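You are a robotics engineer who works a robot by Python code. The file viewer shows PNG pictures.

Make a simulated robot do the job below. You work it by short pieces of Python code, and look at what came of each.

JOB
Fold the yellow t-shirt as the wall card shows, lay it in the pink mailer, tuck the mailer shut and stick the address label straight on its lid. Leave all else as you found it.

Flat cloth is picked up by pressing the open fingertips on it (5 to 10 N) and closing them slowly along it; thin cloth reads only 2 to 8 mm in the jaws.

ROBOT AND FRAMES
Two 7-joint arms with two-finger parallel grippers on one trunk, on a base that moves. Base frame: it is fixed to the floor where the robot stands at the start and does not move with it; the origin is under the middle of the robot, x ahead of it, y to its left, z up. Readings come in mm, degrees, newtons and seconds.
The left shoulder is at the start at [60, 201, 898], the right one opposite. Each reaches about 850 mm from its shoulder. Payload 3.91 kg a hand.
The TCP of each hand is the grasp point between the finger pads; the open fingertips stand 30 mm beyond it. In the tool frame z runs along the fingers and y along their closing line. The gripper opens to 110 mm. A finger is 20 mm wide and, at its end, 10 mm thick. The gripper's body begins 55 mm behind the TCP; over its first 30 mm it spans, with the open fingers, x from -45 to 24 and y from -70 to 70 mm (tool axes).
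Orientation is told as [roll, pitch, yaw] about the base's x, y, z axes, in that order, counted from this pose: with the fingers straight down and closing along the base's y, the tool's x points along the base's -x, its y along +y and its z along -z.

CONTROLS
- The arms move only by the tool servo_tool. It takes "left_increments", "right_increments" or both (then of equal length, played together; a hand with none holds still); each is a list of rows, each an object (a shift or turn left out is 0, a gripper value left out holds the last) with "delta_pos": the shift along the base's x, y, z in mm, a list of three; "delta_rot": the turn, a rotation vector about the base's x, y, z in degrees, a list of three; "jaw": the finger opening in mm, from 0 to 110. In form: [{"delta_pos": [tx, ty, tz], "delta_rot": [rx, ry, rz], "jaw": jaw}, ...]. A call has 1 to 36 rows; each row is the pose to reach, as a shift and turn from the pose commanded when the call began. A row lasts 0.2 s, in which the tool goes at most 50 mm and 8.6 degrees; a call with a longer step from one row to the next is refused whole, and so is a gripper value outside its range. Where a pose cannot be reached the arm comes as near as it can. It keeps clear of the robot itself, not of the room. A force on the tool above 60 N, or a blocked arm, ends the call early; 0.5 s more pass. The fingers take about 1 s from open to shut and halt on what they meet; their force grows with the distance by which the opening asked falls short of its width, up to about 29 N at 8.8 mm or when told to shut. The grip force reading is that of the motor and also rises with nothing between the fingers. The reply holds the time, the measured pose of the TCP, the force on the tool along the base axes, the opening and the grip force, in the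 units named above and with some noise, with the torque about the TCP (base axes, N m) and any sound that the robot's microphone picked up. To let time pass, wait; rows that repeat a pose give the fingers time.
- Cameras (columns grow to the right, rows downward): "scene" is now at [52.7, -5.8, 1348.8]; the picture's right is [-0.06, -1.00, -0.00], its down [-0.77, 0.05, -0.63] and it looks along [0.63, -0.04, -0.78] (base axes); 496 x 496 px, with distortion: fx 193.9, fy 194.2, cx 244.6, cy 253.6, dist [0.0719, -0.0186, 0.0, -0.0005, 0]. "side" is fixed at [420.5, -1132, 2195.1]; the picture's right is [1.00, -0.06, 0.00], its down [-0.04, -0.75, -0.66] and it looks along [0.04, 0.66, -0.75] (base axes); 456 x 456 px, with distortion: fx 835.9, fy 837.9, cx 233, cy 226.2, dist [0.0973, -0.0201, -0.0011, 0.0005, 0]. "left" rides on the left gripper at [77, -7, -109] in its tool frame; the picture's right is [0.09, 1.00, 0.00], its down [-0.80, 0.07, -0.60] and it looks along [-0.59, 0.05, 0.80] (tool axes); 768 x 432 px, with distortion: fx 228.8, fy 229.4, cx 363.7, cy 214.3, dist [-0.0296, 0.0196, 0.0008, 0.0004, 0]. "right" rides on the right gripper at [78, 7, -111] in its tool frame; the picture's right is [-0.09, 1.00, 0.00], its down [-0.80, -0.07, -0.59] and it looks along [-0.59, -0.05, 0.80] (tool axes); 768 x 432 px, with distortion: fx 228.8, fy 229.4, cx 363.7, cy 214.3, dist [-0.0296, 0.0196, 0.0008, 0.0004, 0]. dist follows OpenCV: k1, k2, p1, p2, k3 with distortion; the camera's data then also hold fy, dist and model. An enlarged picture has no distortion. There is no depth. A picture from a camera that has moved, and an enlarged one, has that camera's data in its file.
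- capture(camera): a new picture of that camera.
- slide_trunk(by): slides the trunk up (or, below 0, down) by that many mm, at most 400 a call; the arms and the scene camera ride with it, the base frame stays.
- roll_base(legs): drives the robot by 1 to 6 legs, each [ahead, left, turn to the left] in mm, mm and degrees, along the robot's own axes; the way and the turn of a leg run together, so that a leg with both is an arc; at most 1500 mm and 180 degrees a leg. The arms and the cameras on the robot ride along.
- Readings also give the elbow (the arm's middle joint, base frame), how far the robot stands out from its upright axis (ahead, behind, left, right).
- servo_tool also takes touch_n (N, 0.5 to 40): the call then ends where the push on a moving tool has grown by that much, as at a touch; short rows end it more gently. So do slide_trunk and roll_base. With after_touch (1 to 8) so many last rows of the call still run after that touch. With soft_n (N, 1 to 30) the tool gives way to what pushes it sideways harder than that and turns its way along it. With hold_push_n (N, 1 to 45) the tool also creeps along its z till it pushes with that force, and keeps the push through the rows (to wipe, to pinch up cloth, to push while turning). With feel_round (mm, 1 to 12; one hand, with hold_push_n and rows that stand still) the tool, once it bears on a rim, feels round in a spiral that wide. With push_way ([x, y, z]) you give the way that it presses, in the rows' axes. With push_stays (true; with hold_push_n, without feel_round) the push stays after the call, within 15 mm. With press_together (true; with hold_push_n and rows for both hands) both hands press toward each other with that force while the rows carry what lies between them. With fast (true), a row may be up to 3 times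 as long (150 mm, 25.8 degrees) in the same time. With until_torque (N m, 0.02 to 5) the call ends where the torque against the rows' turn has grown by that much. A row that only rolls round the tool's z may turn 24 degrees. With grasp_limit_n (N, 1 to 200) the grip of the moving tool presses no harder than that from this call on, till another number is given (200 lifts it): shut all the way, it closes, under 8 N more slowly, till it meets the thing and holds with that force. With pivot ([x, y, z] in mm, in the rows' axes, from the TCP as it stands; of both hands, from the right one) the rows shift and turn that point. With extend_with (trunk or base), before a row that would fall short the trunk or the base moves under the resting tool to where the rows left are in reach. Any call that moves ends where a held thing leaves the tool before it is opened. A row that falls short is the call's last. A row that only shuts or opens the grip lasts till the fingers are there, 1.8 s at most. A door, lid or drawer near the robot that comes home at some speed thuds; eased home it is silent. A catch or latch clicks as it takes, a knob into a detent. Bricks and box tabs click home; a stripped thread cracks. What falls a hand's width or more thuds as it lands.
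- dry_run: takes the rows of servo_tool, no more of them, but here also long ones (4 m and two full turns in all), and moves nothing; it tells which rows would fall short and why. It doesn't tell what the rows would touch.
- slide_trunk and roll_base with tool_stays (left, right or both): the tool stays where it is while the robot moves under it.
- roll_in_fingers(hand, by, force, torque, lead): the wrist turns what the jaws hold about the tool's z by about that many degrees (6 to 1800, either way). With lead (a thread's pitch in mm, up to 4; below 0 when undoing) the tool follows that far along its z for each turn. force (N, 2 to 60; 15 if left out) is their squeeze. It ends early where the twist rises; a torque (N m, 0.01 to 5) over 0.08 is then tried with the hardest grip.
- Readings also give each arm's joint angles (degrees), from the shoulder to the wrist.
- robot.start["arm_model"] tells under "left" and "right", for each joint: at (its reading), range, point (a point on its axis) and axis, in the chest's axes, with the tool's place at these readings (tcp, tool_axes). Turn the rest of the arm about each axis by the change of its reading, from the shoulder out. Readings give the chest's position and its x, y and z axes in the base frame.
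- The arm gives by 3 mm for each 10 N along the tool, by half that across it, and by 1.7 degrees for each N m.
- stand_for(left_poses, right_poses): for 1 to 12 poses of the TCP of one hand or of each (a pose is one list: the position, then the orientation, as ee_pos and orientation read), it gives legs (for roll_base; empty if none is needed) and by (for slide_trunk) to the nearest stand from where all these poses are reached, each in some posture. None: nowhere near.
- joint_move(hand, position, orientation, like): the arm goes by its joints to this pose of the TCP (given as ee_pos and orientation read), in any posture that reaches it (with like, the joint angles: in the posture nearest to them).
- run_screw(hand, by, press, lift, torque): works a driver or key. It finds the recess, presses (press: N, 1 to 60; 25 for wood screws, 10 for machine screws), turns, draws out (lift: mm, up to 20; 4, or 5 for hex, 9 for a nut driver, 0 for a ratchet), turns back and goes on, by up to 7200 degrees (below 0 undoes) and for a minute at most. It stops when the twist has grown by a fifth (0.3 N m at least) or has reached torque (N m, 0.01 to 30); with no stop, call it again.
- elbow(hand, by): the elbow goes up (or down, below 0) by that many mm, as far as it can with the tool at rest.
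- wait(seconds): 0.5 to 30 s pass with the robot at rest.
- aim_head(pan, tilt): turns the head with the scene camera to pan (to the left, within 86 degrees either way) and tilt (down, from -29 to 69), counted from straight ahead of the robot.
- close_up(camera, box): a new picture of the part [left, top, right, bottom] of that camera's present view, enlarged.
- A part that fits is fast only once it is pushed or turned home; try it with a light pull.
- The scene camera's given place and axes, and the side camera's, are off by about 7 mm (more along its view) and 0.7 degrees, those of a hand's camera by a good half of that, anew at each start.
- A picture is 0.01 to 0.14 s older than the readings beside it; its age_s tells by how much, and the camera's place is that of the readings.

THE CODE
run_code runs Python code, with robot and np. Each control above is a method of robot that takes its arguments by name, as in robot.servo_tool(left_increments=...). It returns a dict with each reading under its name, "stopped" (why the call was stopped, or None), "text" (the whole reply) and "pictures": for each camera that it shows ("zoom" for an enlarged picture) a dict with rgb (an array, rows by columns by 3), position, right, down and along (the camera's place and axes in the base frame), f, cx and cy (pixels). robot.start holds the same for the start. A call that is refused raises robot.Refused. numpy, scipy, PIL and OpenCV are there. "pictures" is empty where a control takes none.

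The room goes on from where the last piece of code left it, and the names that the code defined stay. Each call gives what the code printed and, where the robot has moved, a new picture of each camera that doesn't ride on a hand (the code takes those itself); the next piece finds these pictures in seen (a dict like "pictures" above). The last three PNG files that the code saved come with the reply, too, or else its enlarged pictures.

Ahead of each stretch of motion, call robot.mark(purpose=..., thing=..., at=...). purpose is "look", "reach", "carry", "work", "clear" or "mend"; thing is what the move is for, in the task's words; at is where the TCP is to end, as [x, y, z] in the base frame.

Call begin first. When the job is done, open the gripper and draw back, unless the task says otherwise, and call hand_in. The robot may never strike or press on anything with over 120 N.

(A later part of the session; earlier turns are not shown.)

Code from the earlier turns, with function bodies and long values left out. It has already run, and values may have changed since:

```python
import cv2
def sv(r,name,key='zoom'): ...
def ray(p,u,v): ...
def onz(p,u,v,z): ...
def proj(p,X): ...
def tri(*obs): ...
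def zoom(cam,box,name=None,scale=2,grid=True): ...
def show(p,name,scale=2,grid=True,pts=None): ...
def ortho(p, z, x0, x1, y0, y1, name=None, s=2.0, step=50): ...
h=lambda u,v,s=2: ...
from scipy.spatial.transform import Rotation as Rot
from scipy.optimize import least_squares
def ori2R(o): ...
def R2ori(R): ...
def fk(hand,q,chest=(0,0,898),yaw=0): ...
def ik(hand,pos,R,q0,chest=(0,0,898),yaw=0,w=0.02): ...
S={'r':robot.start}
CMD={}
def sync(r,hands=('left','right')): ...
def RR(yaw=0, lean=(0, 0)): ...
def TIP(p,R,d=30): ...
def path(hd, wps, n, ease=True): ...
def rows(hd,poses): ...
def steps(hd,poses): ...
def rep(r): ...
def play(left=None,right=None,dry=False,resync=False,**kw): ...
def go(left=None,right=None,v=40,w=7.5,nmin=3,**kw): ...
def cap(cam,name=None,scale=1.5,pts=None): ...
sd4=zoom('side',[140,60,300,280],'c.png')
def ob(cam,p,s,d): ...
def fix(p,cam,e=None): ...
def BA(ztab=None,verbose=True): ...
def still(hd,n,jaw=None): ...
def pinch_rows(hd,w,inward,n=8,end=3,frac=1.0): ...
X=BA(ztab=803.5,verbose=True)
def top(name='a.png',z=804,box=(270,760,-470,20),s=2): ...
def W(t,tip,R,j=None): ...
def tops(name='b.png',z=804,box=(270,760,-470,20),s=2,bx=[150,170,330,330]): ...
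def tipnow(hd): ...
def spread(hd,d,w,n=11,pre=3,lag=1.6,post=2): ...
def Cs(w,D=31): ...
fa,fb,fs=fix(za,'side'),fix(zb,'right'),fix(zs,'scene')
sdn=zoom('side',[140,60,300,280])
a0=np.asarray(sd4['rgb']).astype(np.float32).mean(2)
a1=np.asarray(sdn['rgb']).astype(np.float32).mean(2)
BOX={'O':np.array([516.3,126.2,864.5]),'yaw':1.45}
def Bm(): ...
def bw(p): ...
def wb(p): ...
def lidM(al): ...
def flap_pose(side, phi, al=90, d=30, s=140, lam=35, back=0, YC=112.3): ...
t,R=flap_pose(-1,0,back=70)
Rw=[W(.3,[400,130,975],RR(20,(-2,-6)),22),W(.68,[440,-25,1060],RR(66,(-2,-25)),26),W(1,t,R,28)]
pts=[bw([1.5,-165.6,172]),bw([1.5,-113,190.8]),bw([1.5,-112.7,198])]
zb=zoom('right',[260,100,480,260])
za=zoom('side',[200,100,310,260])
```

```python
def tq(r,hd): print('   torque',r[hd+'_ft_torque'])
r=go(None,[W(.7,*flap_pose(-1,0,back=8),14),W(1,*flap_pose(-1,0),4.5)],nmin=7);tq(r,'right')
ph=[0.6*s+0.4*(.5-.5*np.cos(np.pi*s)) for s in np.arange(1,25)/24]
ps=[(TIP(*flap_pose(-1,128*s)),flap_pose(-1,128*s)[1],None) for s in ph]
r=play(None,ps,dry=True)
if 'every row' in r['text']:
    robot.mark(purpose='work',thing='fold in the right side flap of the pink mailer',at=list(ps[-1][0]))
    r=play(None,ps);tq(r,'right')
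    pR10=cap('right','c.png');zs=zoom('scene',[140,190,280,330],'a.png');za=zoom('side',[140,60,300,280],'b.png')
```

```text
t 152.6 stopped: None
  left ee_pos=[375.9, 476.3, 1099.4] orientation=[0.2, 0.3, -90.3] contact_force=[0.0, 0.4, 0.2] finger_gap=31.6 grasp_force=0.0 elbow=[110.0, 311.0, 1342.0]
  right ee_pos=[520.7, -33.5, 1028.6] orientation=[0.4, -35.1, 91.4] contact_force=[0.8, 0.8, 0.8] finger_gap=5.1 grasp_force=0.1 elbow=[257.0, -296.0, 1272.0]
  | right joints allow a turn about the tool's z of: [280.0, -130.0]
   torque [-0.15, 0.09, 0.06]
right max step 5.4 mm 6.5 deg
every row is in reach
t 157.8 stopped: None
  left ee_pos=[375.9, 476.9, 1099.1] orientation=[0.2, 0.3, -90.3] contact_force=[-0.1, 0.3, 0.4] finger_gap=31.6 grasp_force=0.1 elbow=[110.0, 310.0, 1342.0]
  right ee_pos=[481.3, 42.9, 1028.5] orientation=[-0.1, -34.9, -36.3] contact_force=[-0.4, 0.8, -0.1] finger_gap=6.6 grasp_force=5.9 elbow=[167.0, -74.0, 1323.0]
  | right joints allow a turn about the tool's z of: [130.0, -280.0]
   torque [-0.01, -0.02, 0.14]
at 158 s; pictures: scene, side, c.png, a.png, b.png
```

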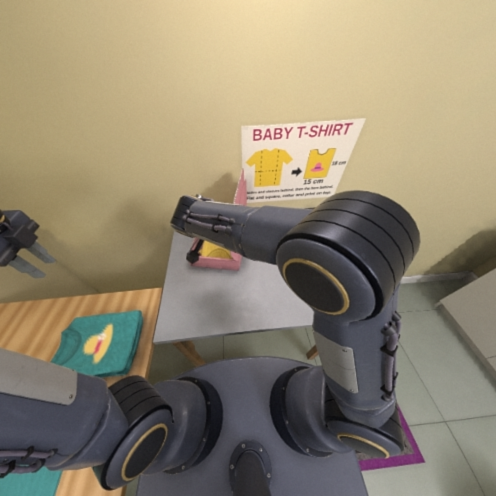

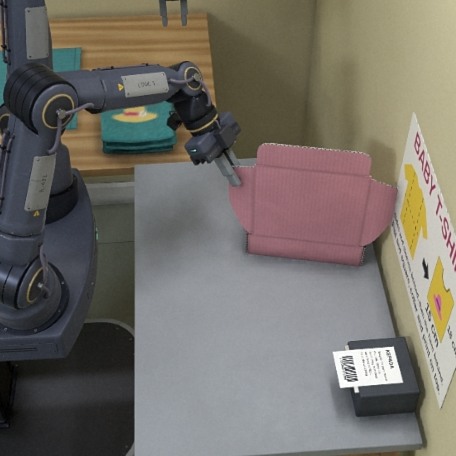

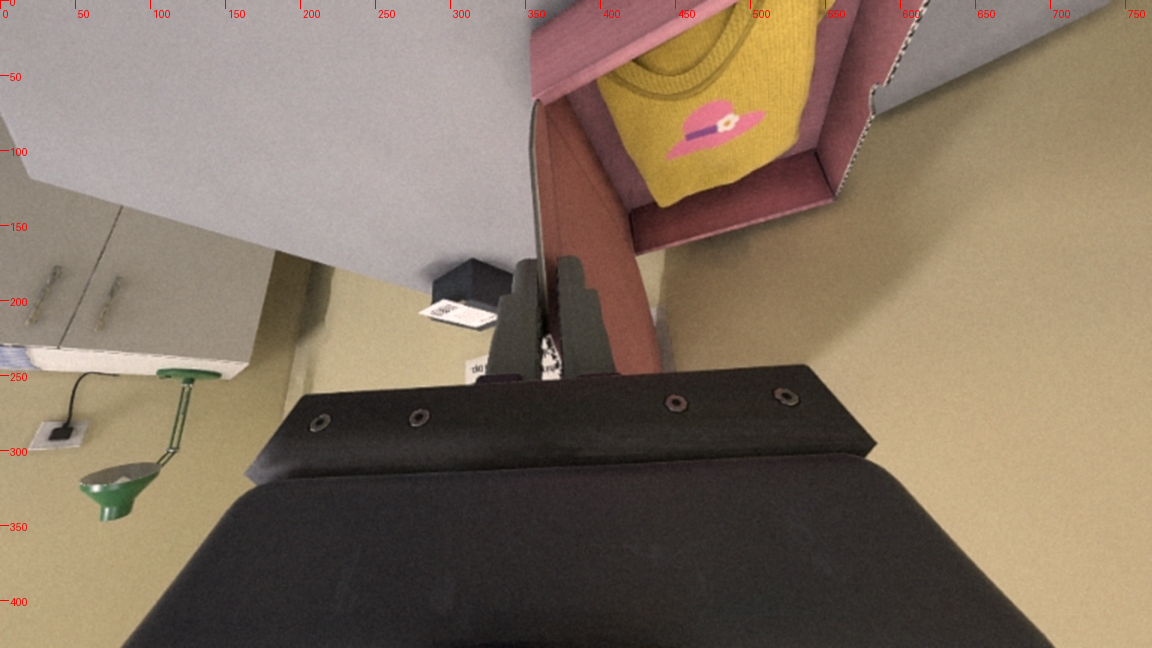

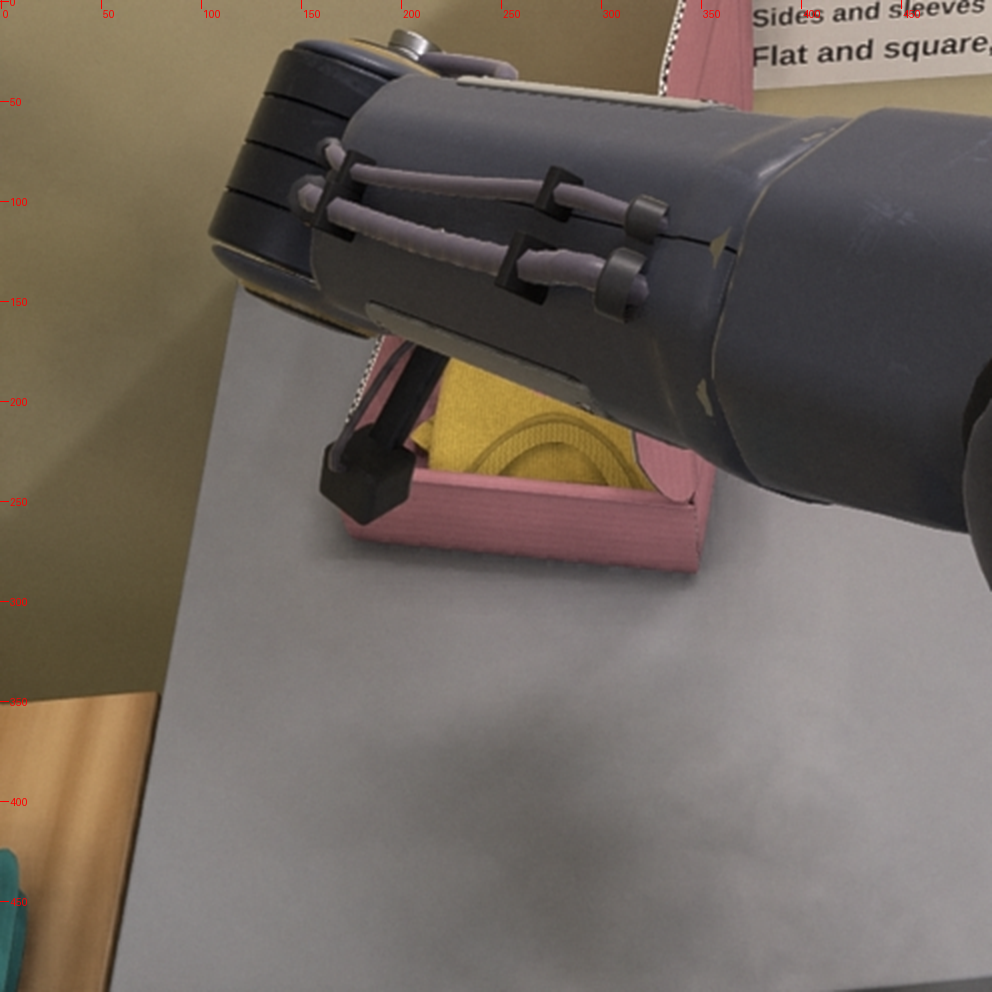

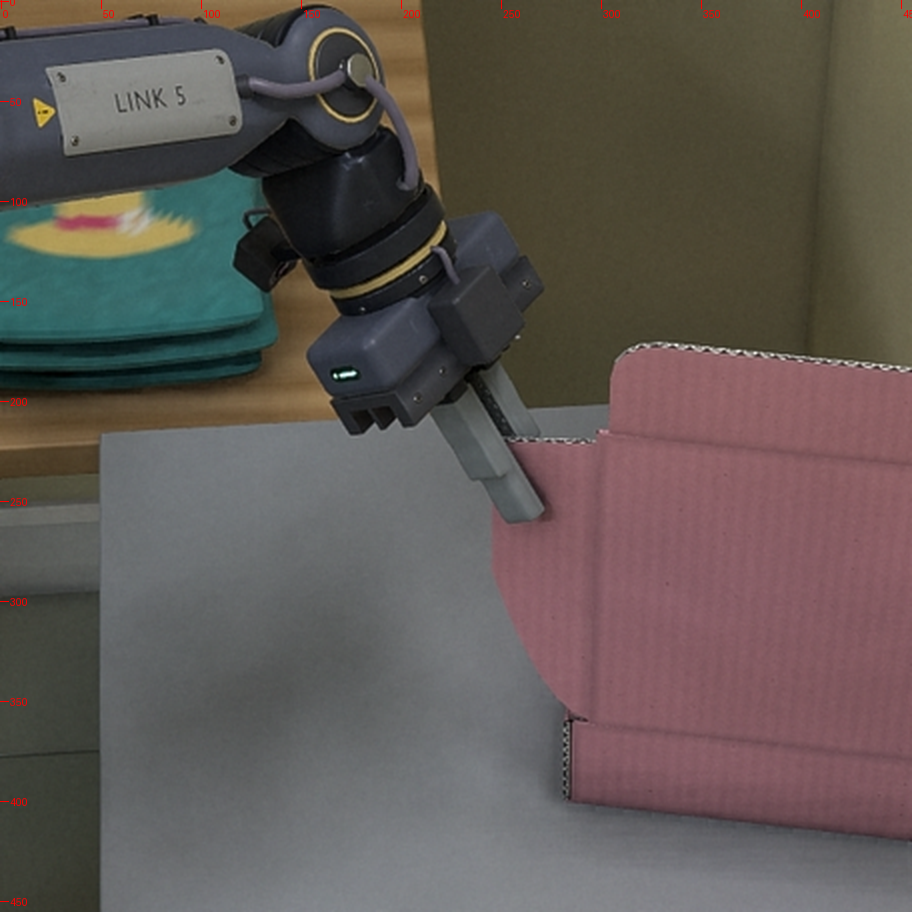

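```python
za=zoom('side',[220,120,420,300],'a.png');fa=fix(za,'side');show(pR10,'b.png',1.5)
fr=fix(pR10,'right')
print('BR top',onz(fr,*h(540,99,1.5),865),'BL top',onz(fr,*h(634,254,1.5),865),'FL top',onz(fr,*h(838,198,1.5),865))
```

```text
BR top [514.3  19.3 865. ] BL top [746.7 -31.3 865. ] FL top [789.4 166.5 865. ]
at 158 s; pictures: a.png, b.png
```

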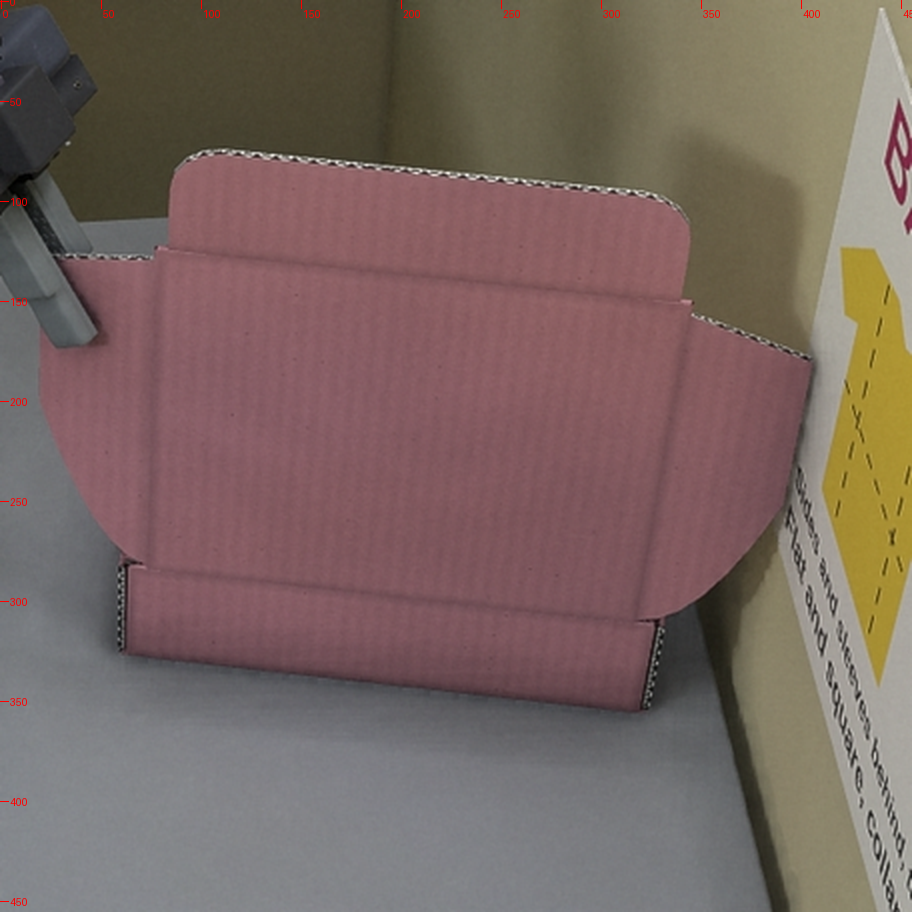

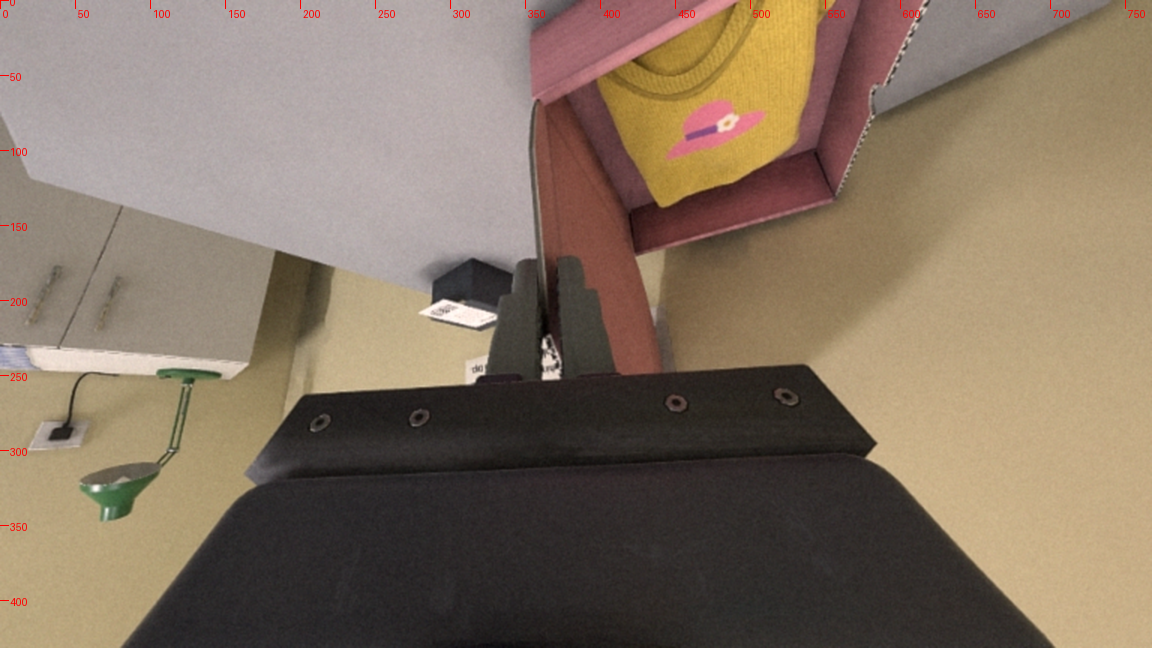

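```python
ph=[0.6*s+0.4*(.5-.5*np.cos(np.pi*s)) for s in np.arange(1,28)/27]
ps=[(TIP(*flap_pose(-1,128-148*s)),flap_pose(-1,128-148*s)[1],None) for s in ph]
r=play(None,ps,dry=True)
if 'every row' in r['text']:
    robot.mark(purpose='mend',thing='turn the pink mailer back to where it stood',at=list(ps[-1][0]))
    r=play(None,ps);tq(r,'right')
    def boxpts(): return [bw(p) for p in([0,123.3,0],[0,-123.3,0],[-202,123.3,0],[-202,-123.3,0],[-202,-123.3,-63],[-202,123.3,-63],[0,-123.3,-63])]
    zs=zoom('scene',[140,190,280,330]);show(fix(zs,'scene'),'a.png',2,pts=boxpts());za=zoom('side',[140,60,300,280]);show(fix(za,'side'),'b.png',2,pts=boxpts())
```

```text
right max step 5.5 mm 6.7 deg
every row is in reach
t 159.4 stopped: stopped in row 7 (right hand): the held thing left the tool; the commanded pose is now the measured one
  left ee_pos=[375.8, 476.4, 1099.3] orientation=[0.2, 0.3, -90.3] contact_force=[0.1, 0.3, 0.2] finger_gap=31.6 grasp_force=0.1 elbow=[111.0, 310.0, 1342.0]
  right ee_pos=[472.8, 21.3, 1028.5] orientation=[-0.3, -34.8, -8.3] contact_force=[1.1, 0.9, -0.4] finger_gap=5.1 grasp_force=0.9 elbow=[150.0, -146.0, 1344.0]
  | right joints allow a turn about the tool's z of: [140.0, -260.0]
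  | stopped in row 7 (right hand): the held thing left the tool; the commanded pose is now the measured one
   torque [-0.12, 0.03, -0.11]
at 159 s; pictures: scene, side, a.png, b.png
```

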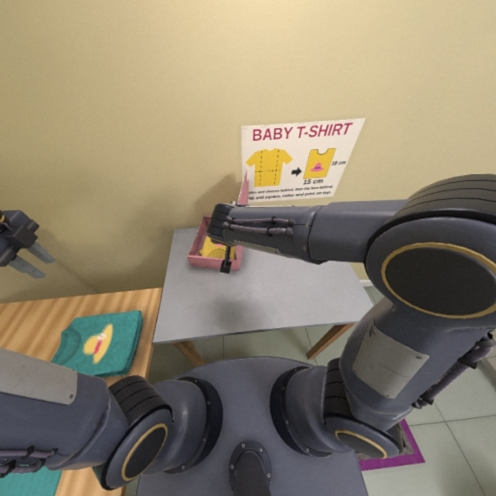

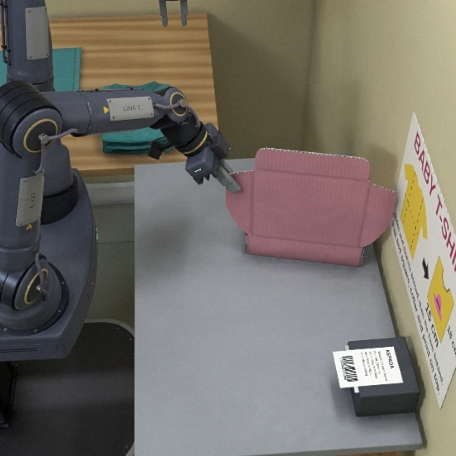

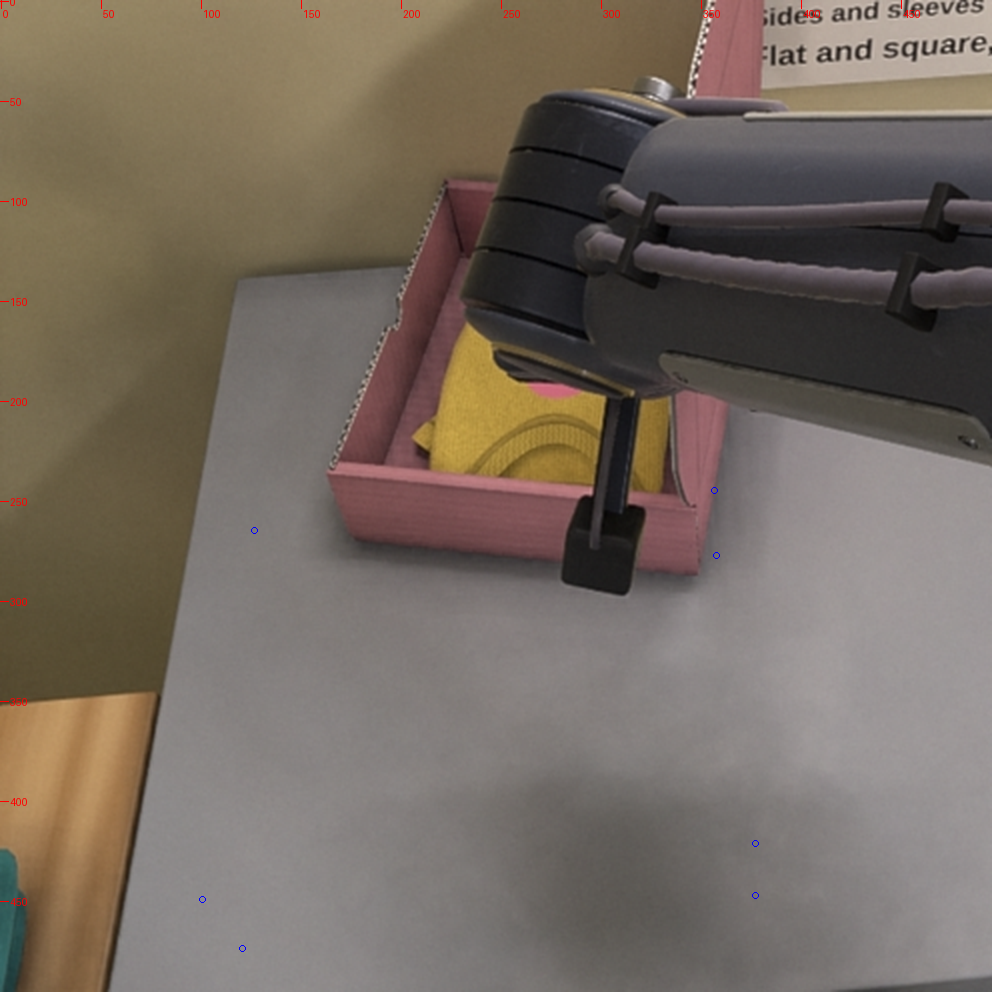

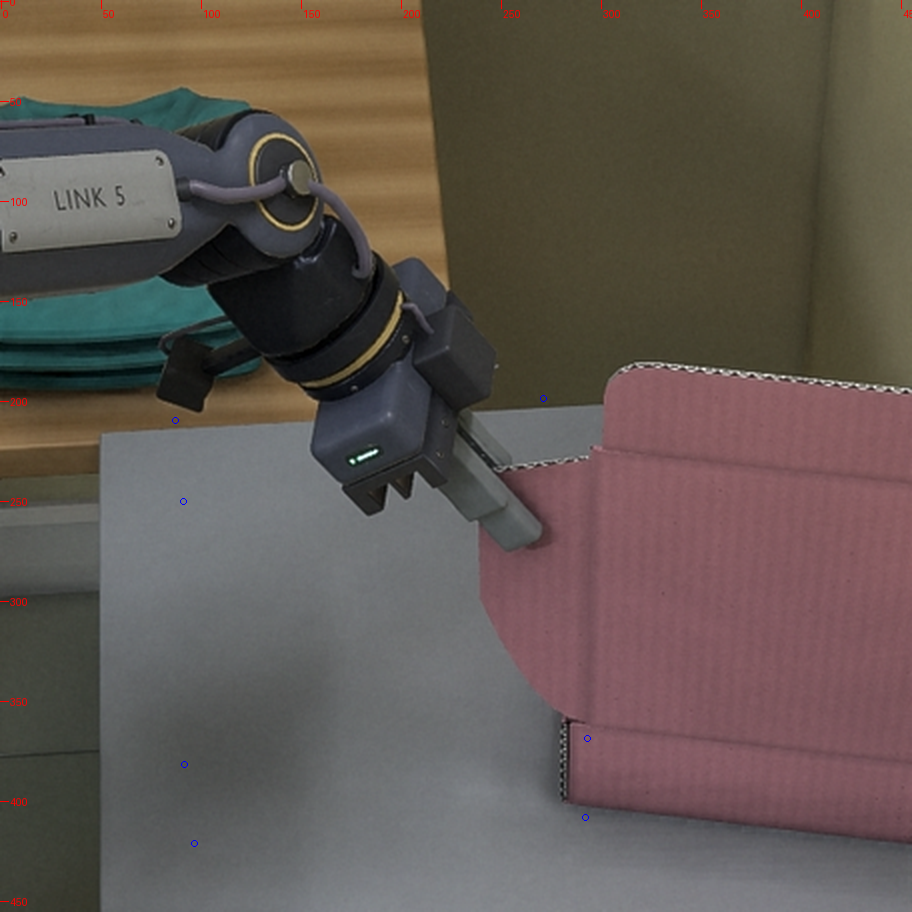

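```python
ph=[0.6*s+0.4*(.5-.5*np.cos(np.pi*s)) for s in np.arange(1,24)/23]
ps=[(TIP(*flap_pose(-1,99.7-119.7*s)),flap_pose(-1,99.7-119.7*s)[1],None) for s in ph]
r=play(None,ps);tq(r,'right')
zs=zoom('scene',[140,190,280,330]);show(fix(zs,'scene'),'a.png',2,pts=boxpts());za=zoom('side',[140,60,300,280]);show(fix(za,'side'),'b.png',2,pts=boxpts());pR10=cap('right','c.png')
```

```text
t 164.3 stopped: None
  left ee_pos=[376.1, 476.4, 1099.2] orientation=[0.2, 0.3, -90.3] contact_force=[0.0, 0.2, 0.2] finger_gap=31.6 grasp_force=0.1 elbow=[109.0, 311.0, 1342.0]
  right ee_pos=[536.9, -30.6, 1029.3] orientation=[0.2, -35.1, 111.1] contact_force=[1.4, 0.1, 0.9] finger_gap=5.5 grasp_force=2.2 elbow=[302.0, -282.0, 1238.0]
  | right joints allow a turn about the tool's z of: [290.0, -110.0]
   torque [-0.05, 0.09, -0.01]
at 164 s; pictures: scene, side, a.png, b.png, c.png
```

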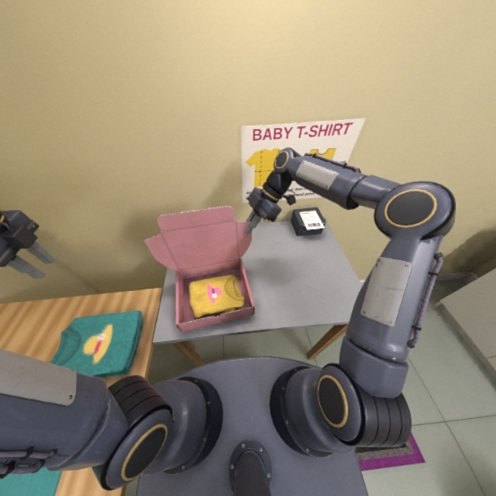

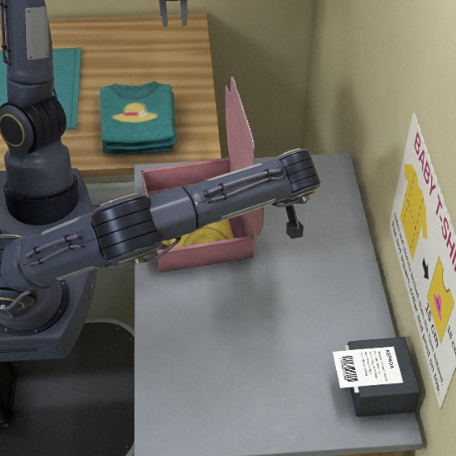

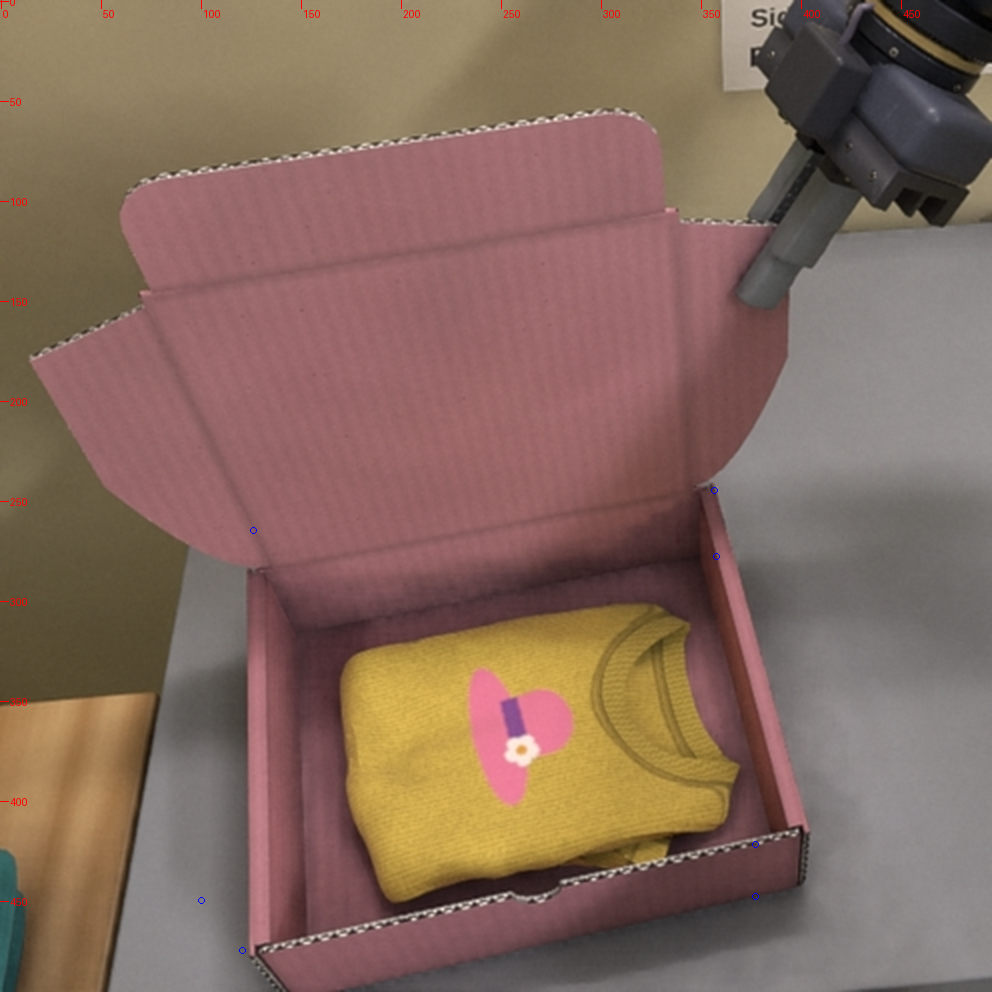

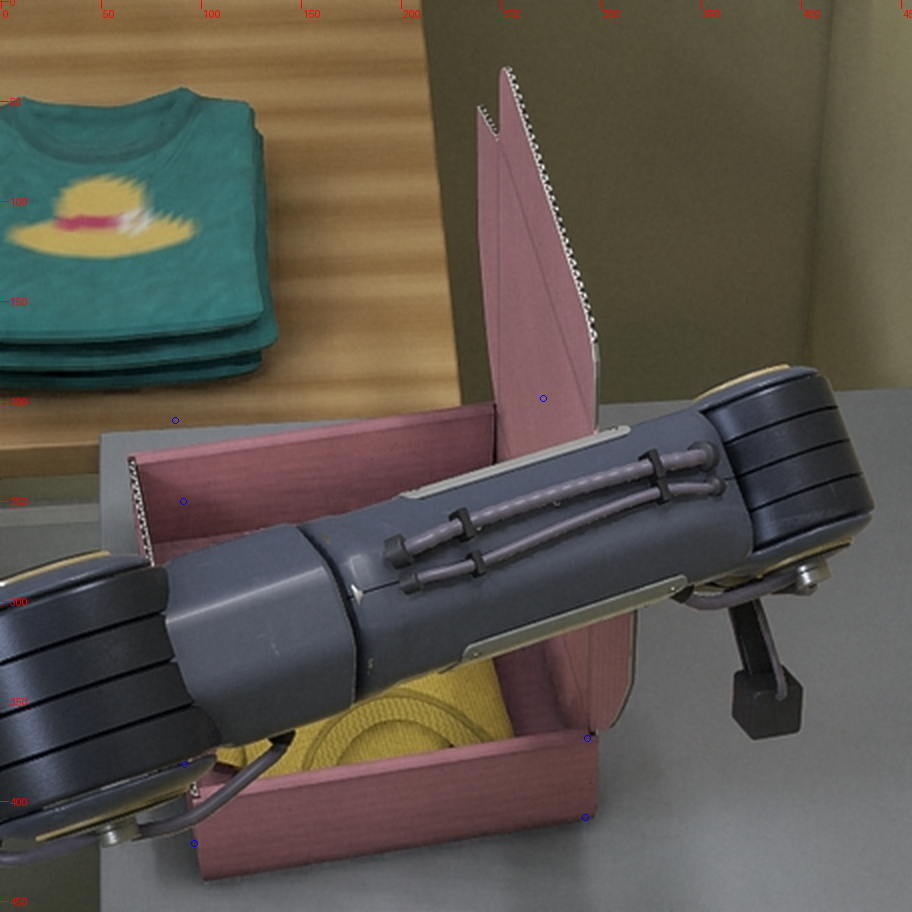

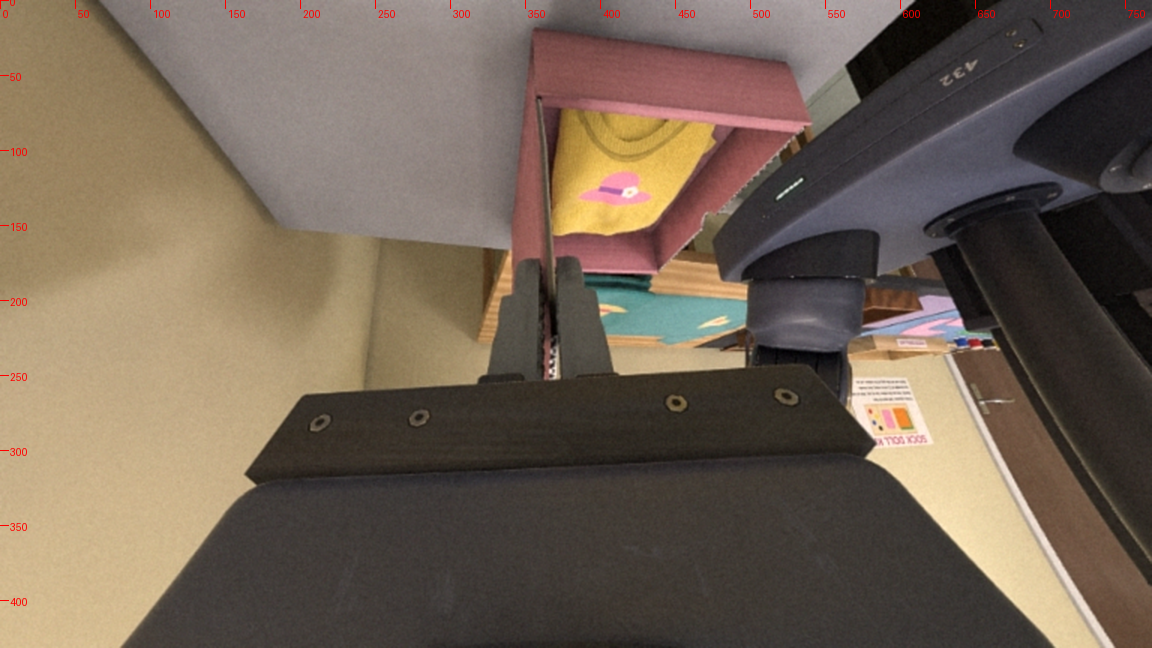

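```python
sync(S['r'],('left',))
tL,RLf=flap_pose(1,0,back=75)
n=16
ph=[0.6*s+0.4*(.5-.5*np.cos(np.pi*s)) for s in np.arange(1,n+1)/n]
psR=[(TIP(*flap_pose(-1,-20+42*s)),flap_pose(-1,-20+42*s)[1],None) for s in ph]
psL=path('left',[W(.6,[480,385,1085],RR(-89,(0,24)),28),W(1,tL,RLf,28)],n)
r=play(psL,psR,dry=True)
if 'every row' in r['text']:
    robot.mark(purpose='reach',thing='left side flap of the pink mailer',at=list(psL[-1][0]))
    r=play(psL,psR);tq(r,'right');tq(r,'left')
    zs=zoom('scene',[140,190,280,330]);show(fix(zs,'scene'),'a.png',2,pts=boxpts());za=zoom('side',[140,60,300,280]);show(fix(za,'side'),'b.png',2,pts=boxpts());zl=zoom('left',[260,100,480,260],'c.png',1.5)
```

```text
left max step 15.8 mm 3.1 deg
right max step 2.6 mm 3.2 deg
every row is in reach
t 168.7 stopped: None
  left ee_pos=[511.8, 329.3, 1092.1] orientation=[-0.1, -35.0, -88.5] contact_force=[0.0, 0.2, 0.1] finger_gap=28.5 grasp_force=0.0 elbow=[241.0, 288.0, 1301.0]
  right ee_pos=[502.6, -30.5, 1029.1] orientation=[-0.1, -35.0, 69.7] contact_force=[0.3, -0.1, 3.0] finger_gap=5.5 grasp_force=2.3 elbow=[207.0, -291.0, 1305.0]
  | left joints allow a turn about the tool's z of: [60.0, -300.0]
  | right joints allow a turn about the tool's z of: [270.0, -160.0]
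   torque [-0.09, 0.16, 0.13]
   torque [0.03, -0.01, 0.0]
at 169 s; pictures: scene, side, a.png, b.png, c.png
```

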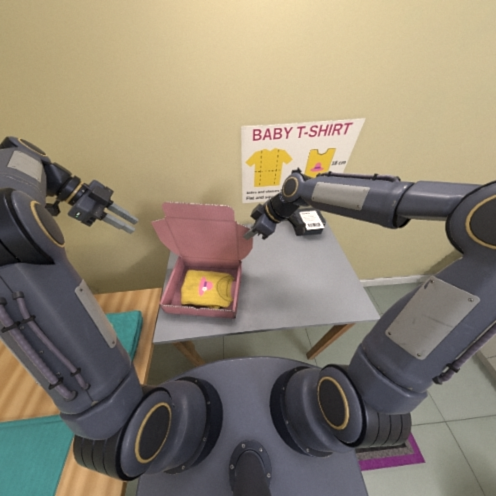

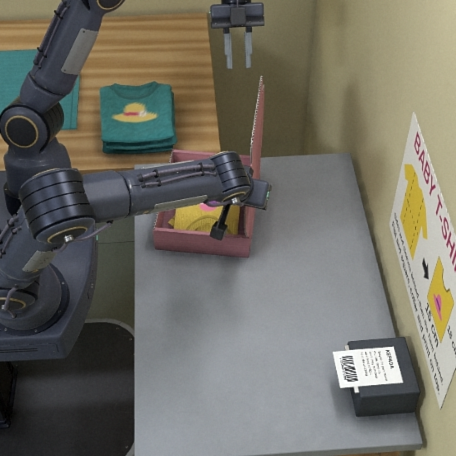

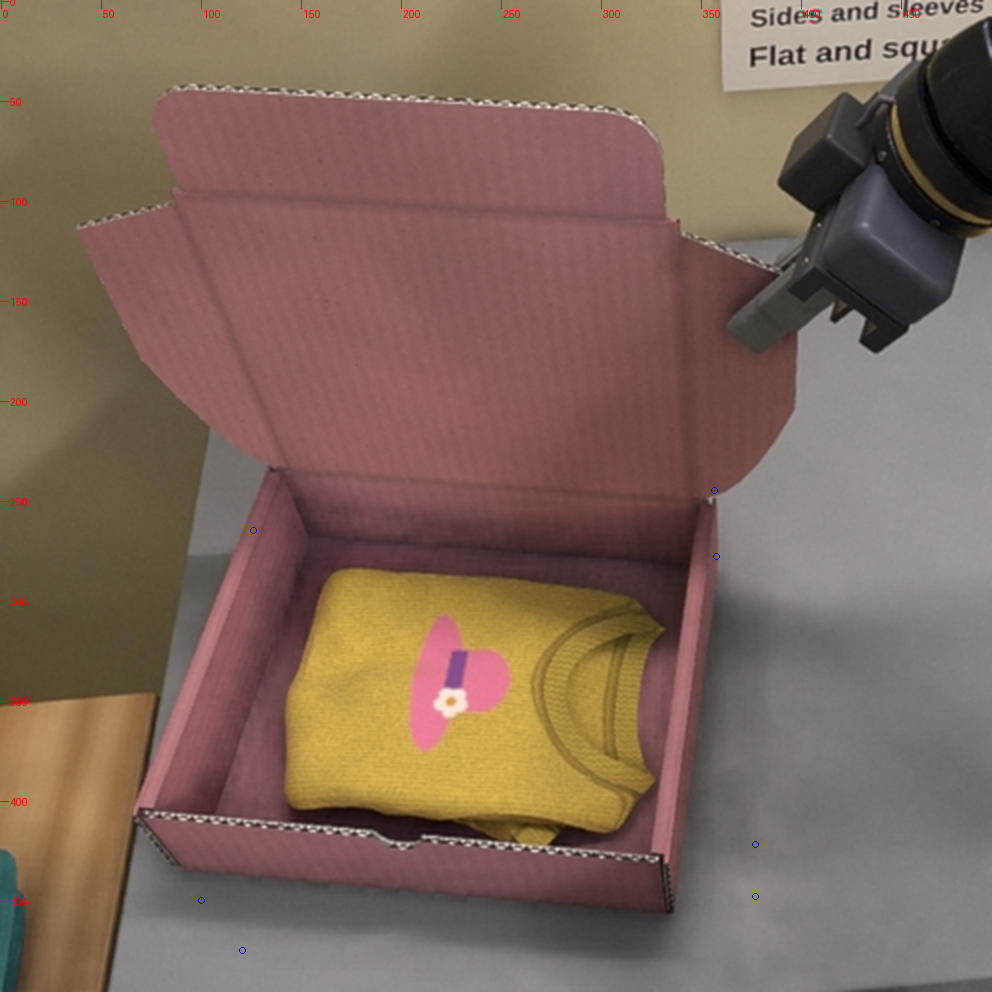

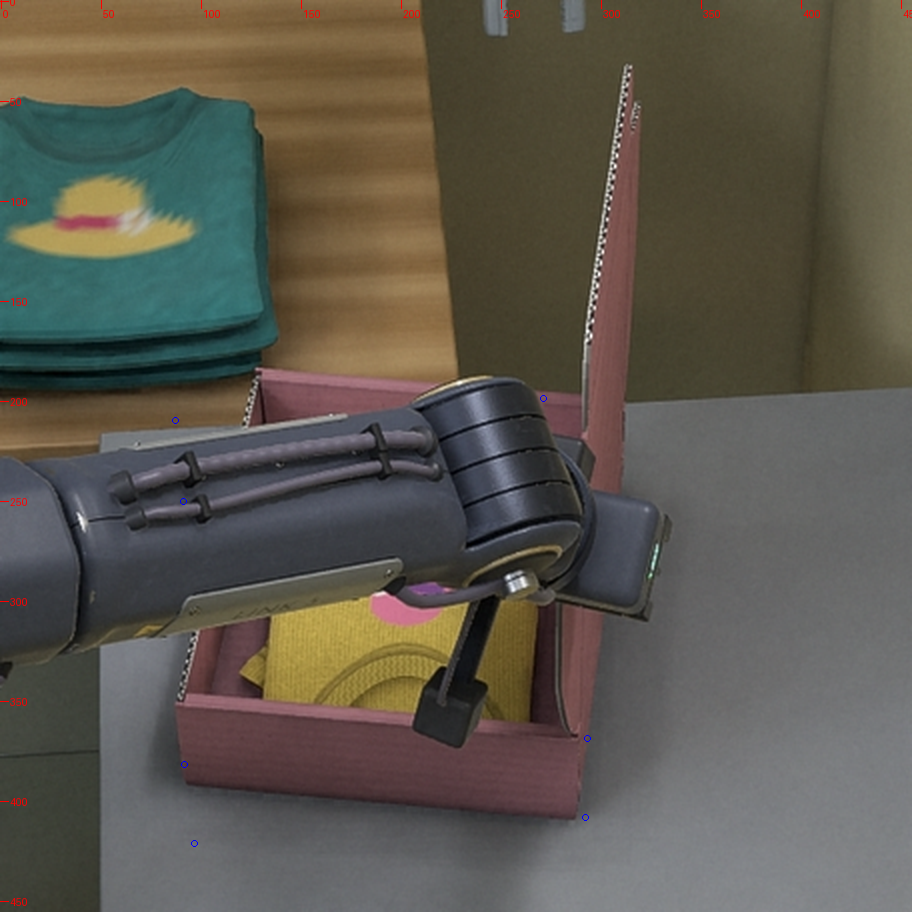

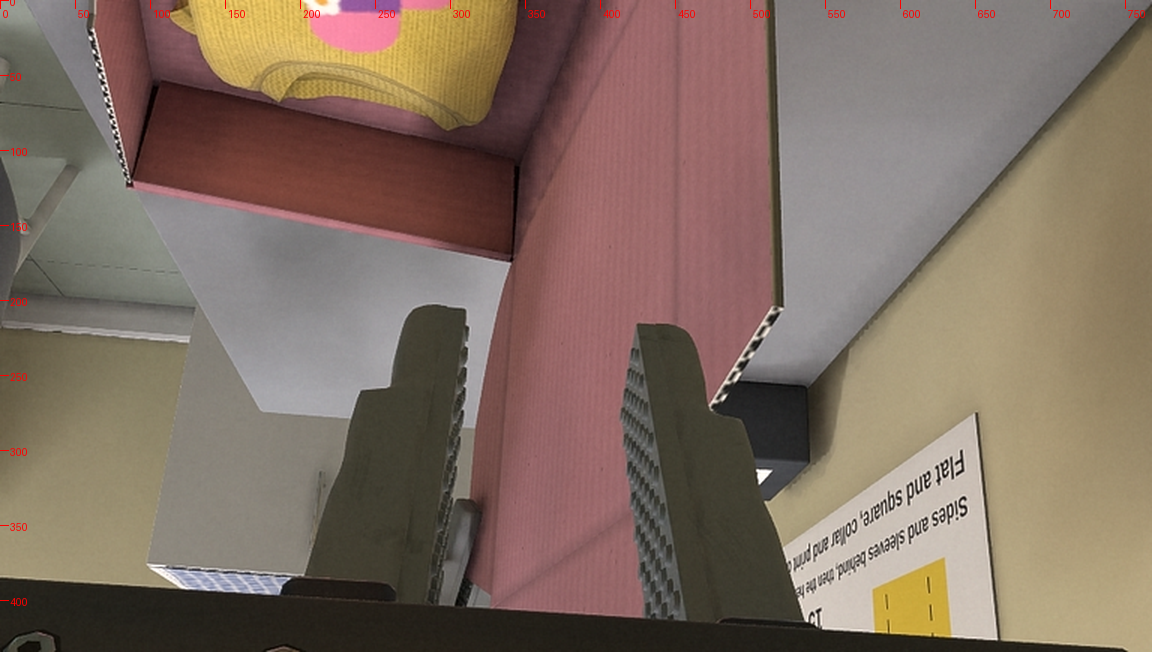

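```python
print(robot.capture(camera='left')['text'], S['r']['time'], CMD['left'][0], CMD['right'][0])
def model(n,al,pl_=0,pr_=0,pt=0):
    F={'BL_top':[0,123.3,0],'BR_top':[0,-123.3,0],'FL_top':[-202,123.3,0],'FR_top':[-202,-123.3,0],'FR_bot':[-202,-123.3,-63],'FL_bot':[-202,123.3,-63],'BR_bot':[0,-123.3,-63],'BL_bot':[0,123.3,-63]}
    if n in F: return np.array(F[n],float)
    nn,y,sv_=lidM(al).T
    if n in('lidL','lidR'): return sv_*198.5+y*(112.3 if n=='lidL' else -112.3)
    if n[:4]=='flap':
        sd=1 if n[4]=='L' else -1;ph=np.radians(pl_ if sd>0 else pr_);out=sd*y*np.cos(ph)-nn*np.sin(ph)
        return sd*112.3*y+sv_*(173 if n[5:]=='_tip' else 88)+out*53.2
def fitbox(obs,al0=90,ph0=(0,0),setit=True):
    def f(x):
        Rz=Rot.from_euler('z',x[2],degrees=True).as_matrix();res=[]
        for p,s,d in obs:
            for n,uv in d.items():
                Xw=np.array([x[0],x[1],864.5])+Rz@model(n,x[3],x[4],x[5])
                dist=np.linalg.norm(Xw-p['position'])
                res+=list((proj(p,Xw)[0]-np.array(h(*uv,s)))*dist/p['f'])
        return np.r_[res,.01*(x[3]-al0),.01*(x[4]-ph0[0]),.01*(x[5]-ph0[1])]
    s=least_squares(f,[*BOX['O'][:2],BOX['yaw'],al0,*ph0],loss='soft_l1',f_scale=1.5)
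    print('O',s.x[:2],'yaw %.2f lid %.1f flapL %.1f flapR %.1f'%tuple(s.x[2:]),'rms mm %.2f'%f(s.x)[:-3].std())
    if setit: BOX['O']=np.array([s.x[0],s.x[1],864.5]);BOX['yaw']=s.x[2]
    return s.x
obs=[(fix(zs,'scene'),2,{'BL_top':(271,468),'BR_top':(716,498),'FL_top':(136,812),'FR_top':(671,858),'FR_bot':(673,911),'lidL':(174,188),'lidR':(679,218),'flapL_tip':(78,228)}),
(fix(za,'side'),2,{'FR_top':(176,701),'FR_bot':(186,784),'BR_top':(580,737),'BR_bot':(575,818),'FL_top':(256,368),'flapL_tip':(638,102)}),
(fix(zl,'left'),1.5,{'flapL_tip':(780,308),'FR_top':(128,187),'BR_top':(512,262)})]
x=fitbox(obs,setit=False)
```

```text
taken 168.7 [ 511.2  328.7 1090.5] [ 502.6  -30.3 1029.1]
O [534.2 125. ] yaw -9.86 lid 90.7 flapL 0.5 flapR 0.0 rms mm 0.89
at 169 s; pictures: none, as the robot has not moved
```

```python
B_old={'O':np.array([516.3,126.2,864.5]),'yaw':1.45,'al':90.0}
B_new={'O':np.array([534.2,125.0,864.5]),'yaw':-9.86,'al':90.7}
def setB(b): BOX['O']=b['O'].copy();BOX['yaw']=b['yaw']
setB(B_new)
t,R=flap_pose(1,0,al=90.7,back=55)
robot.mark(purpose='reach',thing='left side flap of the pink mailer',at=list(TIP(*flap_pose(1,0,al=90.7))))
r=go([W(.6,*flap_pose(1,0,al=90.7,back=68),28),W(1,t,R,28)],None,nmin=6)
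zl=zoom('left',[260,100,480,260]);show(fix(zl,'left'),'a.png',1.5,pts=[bw(model('flapL_tip',90.7)),bw(model('lidL',90.7))])
```

```text
t 170.2 stopped: None
  left ee_pos=[569.5, 313.6, 1075.6] orientation=[-0.9, -34.9, -99.4] contact_force=[0.0, 0.2, 0.5] finger_gap=28.5 grasp_force=0.1 elbow=[310.0, 288.0, 1244.0]
  right ee_pos=[502.3, -30.3, 1028.9] orientation=[-0.1, -35.0, 69.7] contact_force=[1.0, 0.6, 1.7] finger_gap=5.5 grasp_force=2.3 elbow=[207.0, -291.0, 1304.0]
  | left joints allow a turn about the tool's z of: [50.0, -290.0]
at 170 s; pictures: scene, side, a.png
```

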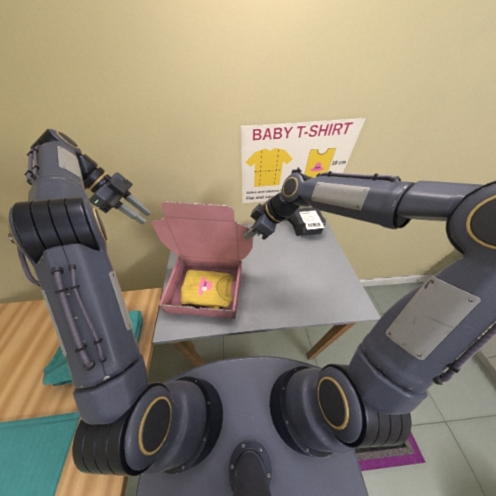

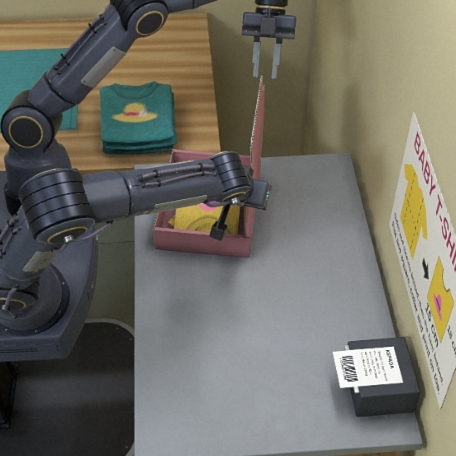

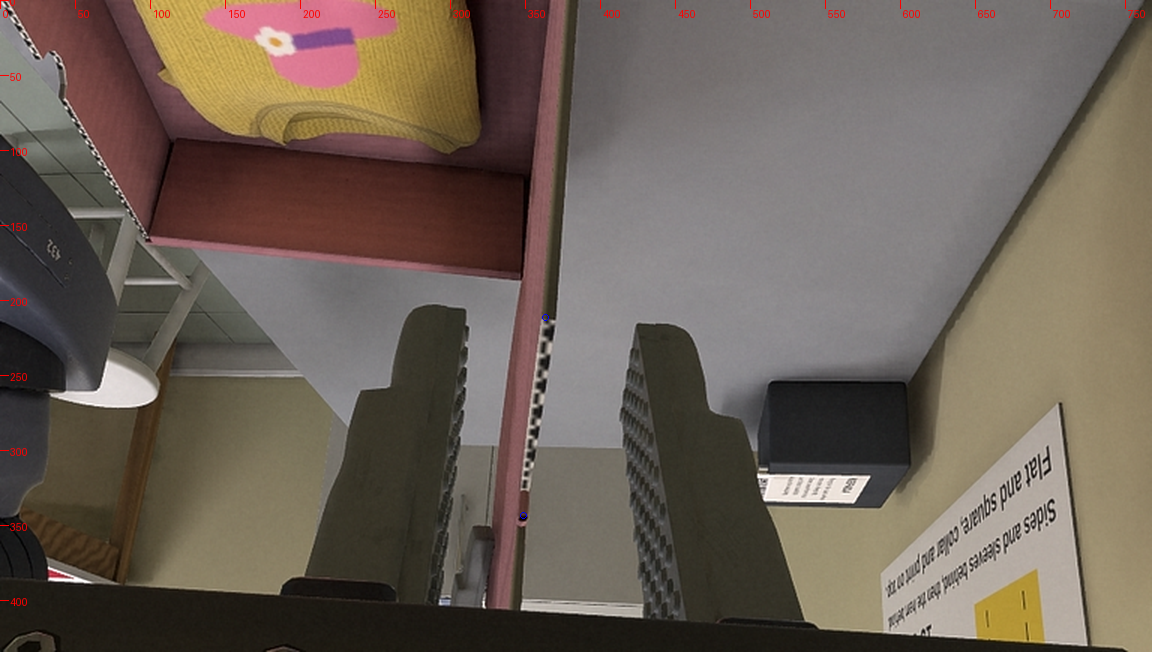

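```python
r=go([W(.7,*flap_pose(1,0,al=90.7,back=6),12),W(1,*flap_pose(1,0,al=90.7),1)],[(.6,CMD['right'][0],None,5.5),(1,CMD['right'][0]+[0,0,.3],None,1)],nmin=7);tq(r,'left');tq(r,'right')
def ease(n): return [0.6*s+0.4*(.5-.5*np.cos(np.pi*s)) for s in np.arange(1,n+1)/n]
def blend(u):
    yaw=B_new['yaw']*(1-u)+B_old['yaw']*u
    cr=lambda b:b['O']+Rot.from_euler('z',b['yaw'],degrees=True).apply([0,-112.3,0])
    c=cr(B_new)*(1-u)+cr(B_old)*u
    return {'O':c-Rot.from_euler('z',yaw,degrees=True).apply([0,-112.3,0]),'yaw':yaw,'al':90.7-.7*u}
def fp(side,phi,**k):
    t,R=flap_pose(side,phi,**k);return (TIP(t,R),R,None)
psL=[];psR=[]
for s in ease(22):
    b=blend(min(1,s/.6));setB(b);psL.append(fp(1,98*s,al=b['al']))
    setB(B_old);psR.append(fp(-1,22+76*s))
r=play(psL,psR,dry=True)
if 'every row' in r['text']:
    robot.mark(purpose='work',thing='fold in both side flaps of the pink mailer',at=list(psL[-1][0]))
    r=play(psL,psR);tq(r,'left');tq(r,'right')
    zs=zoom('scene',[140,190,280,330]);show(fix(zs,'scene'),'a.png',2,pts=boxpts());za=zoom('side',[140,60,300,280]);show(fix(za,'side'),'b.png',2,pts=boxpts());pL10=cap('left','c.png')
```

```text
!! off left 4.0
t 171.8 stopped: None
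  left ee_pos=[564.0, 283.9, 1032.4] orientation=[-0.2, -35.0, -99.7] contact_force=[1.7, 3.7, 4.8] finger_gap=2.3 grasp_force=29.5 elbow=[303.0, 271.0, 1256.0]
  right ee_pos=[502.2, -30.3, 1028.8] orientation=[0.0, -35.0, 69.9] contact_force=[0.0, -1.0, 0.3] finger_gap=2.3 grasp_force=22.2 elbow=[207.0, -291.0, 1304.0]
  | left joints allow a turn about the tool's z of: [50.0, -300.0]
  | right joints allow a turn about the tool's z of: [270.0, -160.0]
   torque [-0.02, -0.13, 0.07]
   torque [-0.07, 0.15, 0.2]
left max step 8.6 mm 6.5 deg
right max step 3.5 mm 4.2 deg
every row is in reach
t 176.8 stopped: None
  left ee_pos=[467.4, 230.6, 1031.8] orientation=[0.0, -35.3, 9.3] contact_force=[0.0, -0.1, 5.0] finger_gap=2.3 grasp_force=29.1 elbow=[92.0, 90.0, 1327.0]
  right ee_pos=[472.0, 19.4, 1028.7] orientation=[0.0, -35.3, -6.4] contact_force=[0.7, 0.5, 0.0] finger_gap=2.3 grasp_force=22.4 elbow=[149.0, -151.0, 1344.0]
  | left joints allow a turn about the tool's z of: [220.0, -220.0]
  | right joints allow a turn about the tool's z of: [130.0, -260.0]
   torque [-0.05, -0.2, -0.18]
   torque [-0.06, 0.04, 0.07]
at 177 s; pictures: scene, side, a.png, b.png, c.png
```

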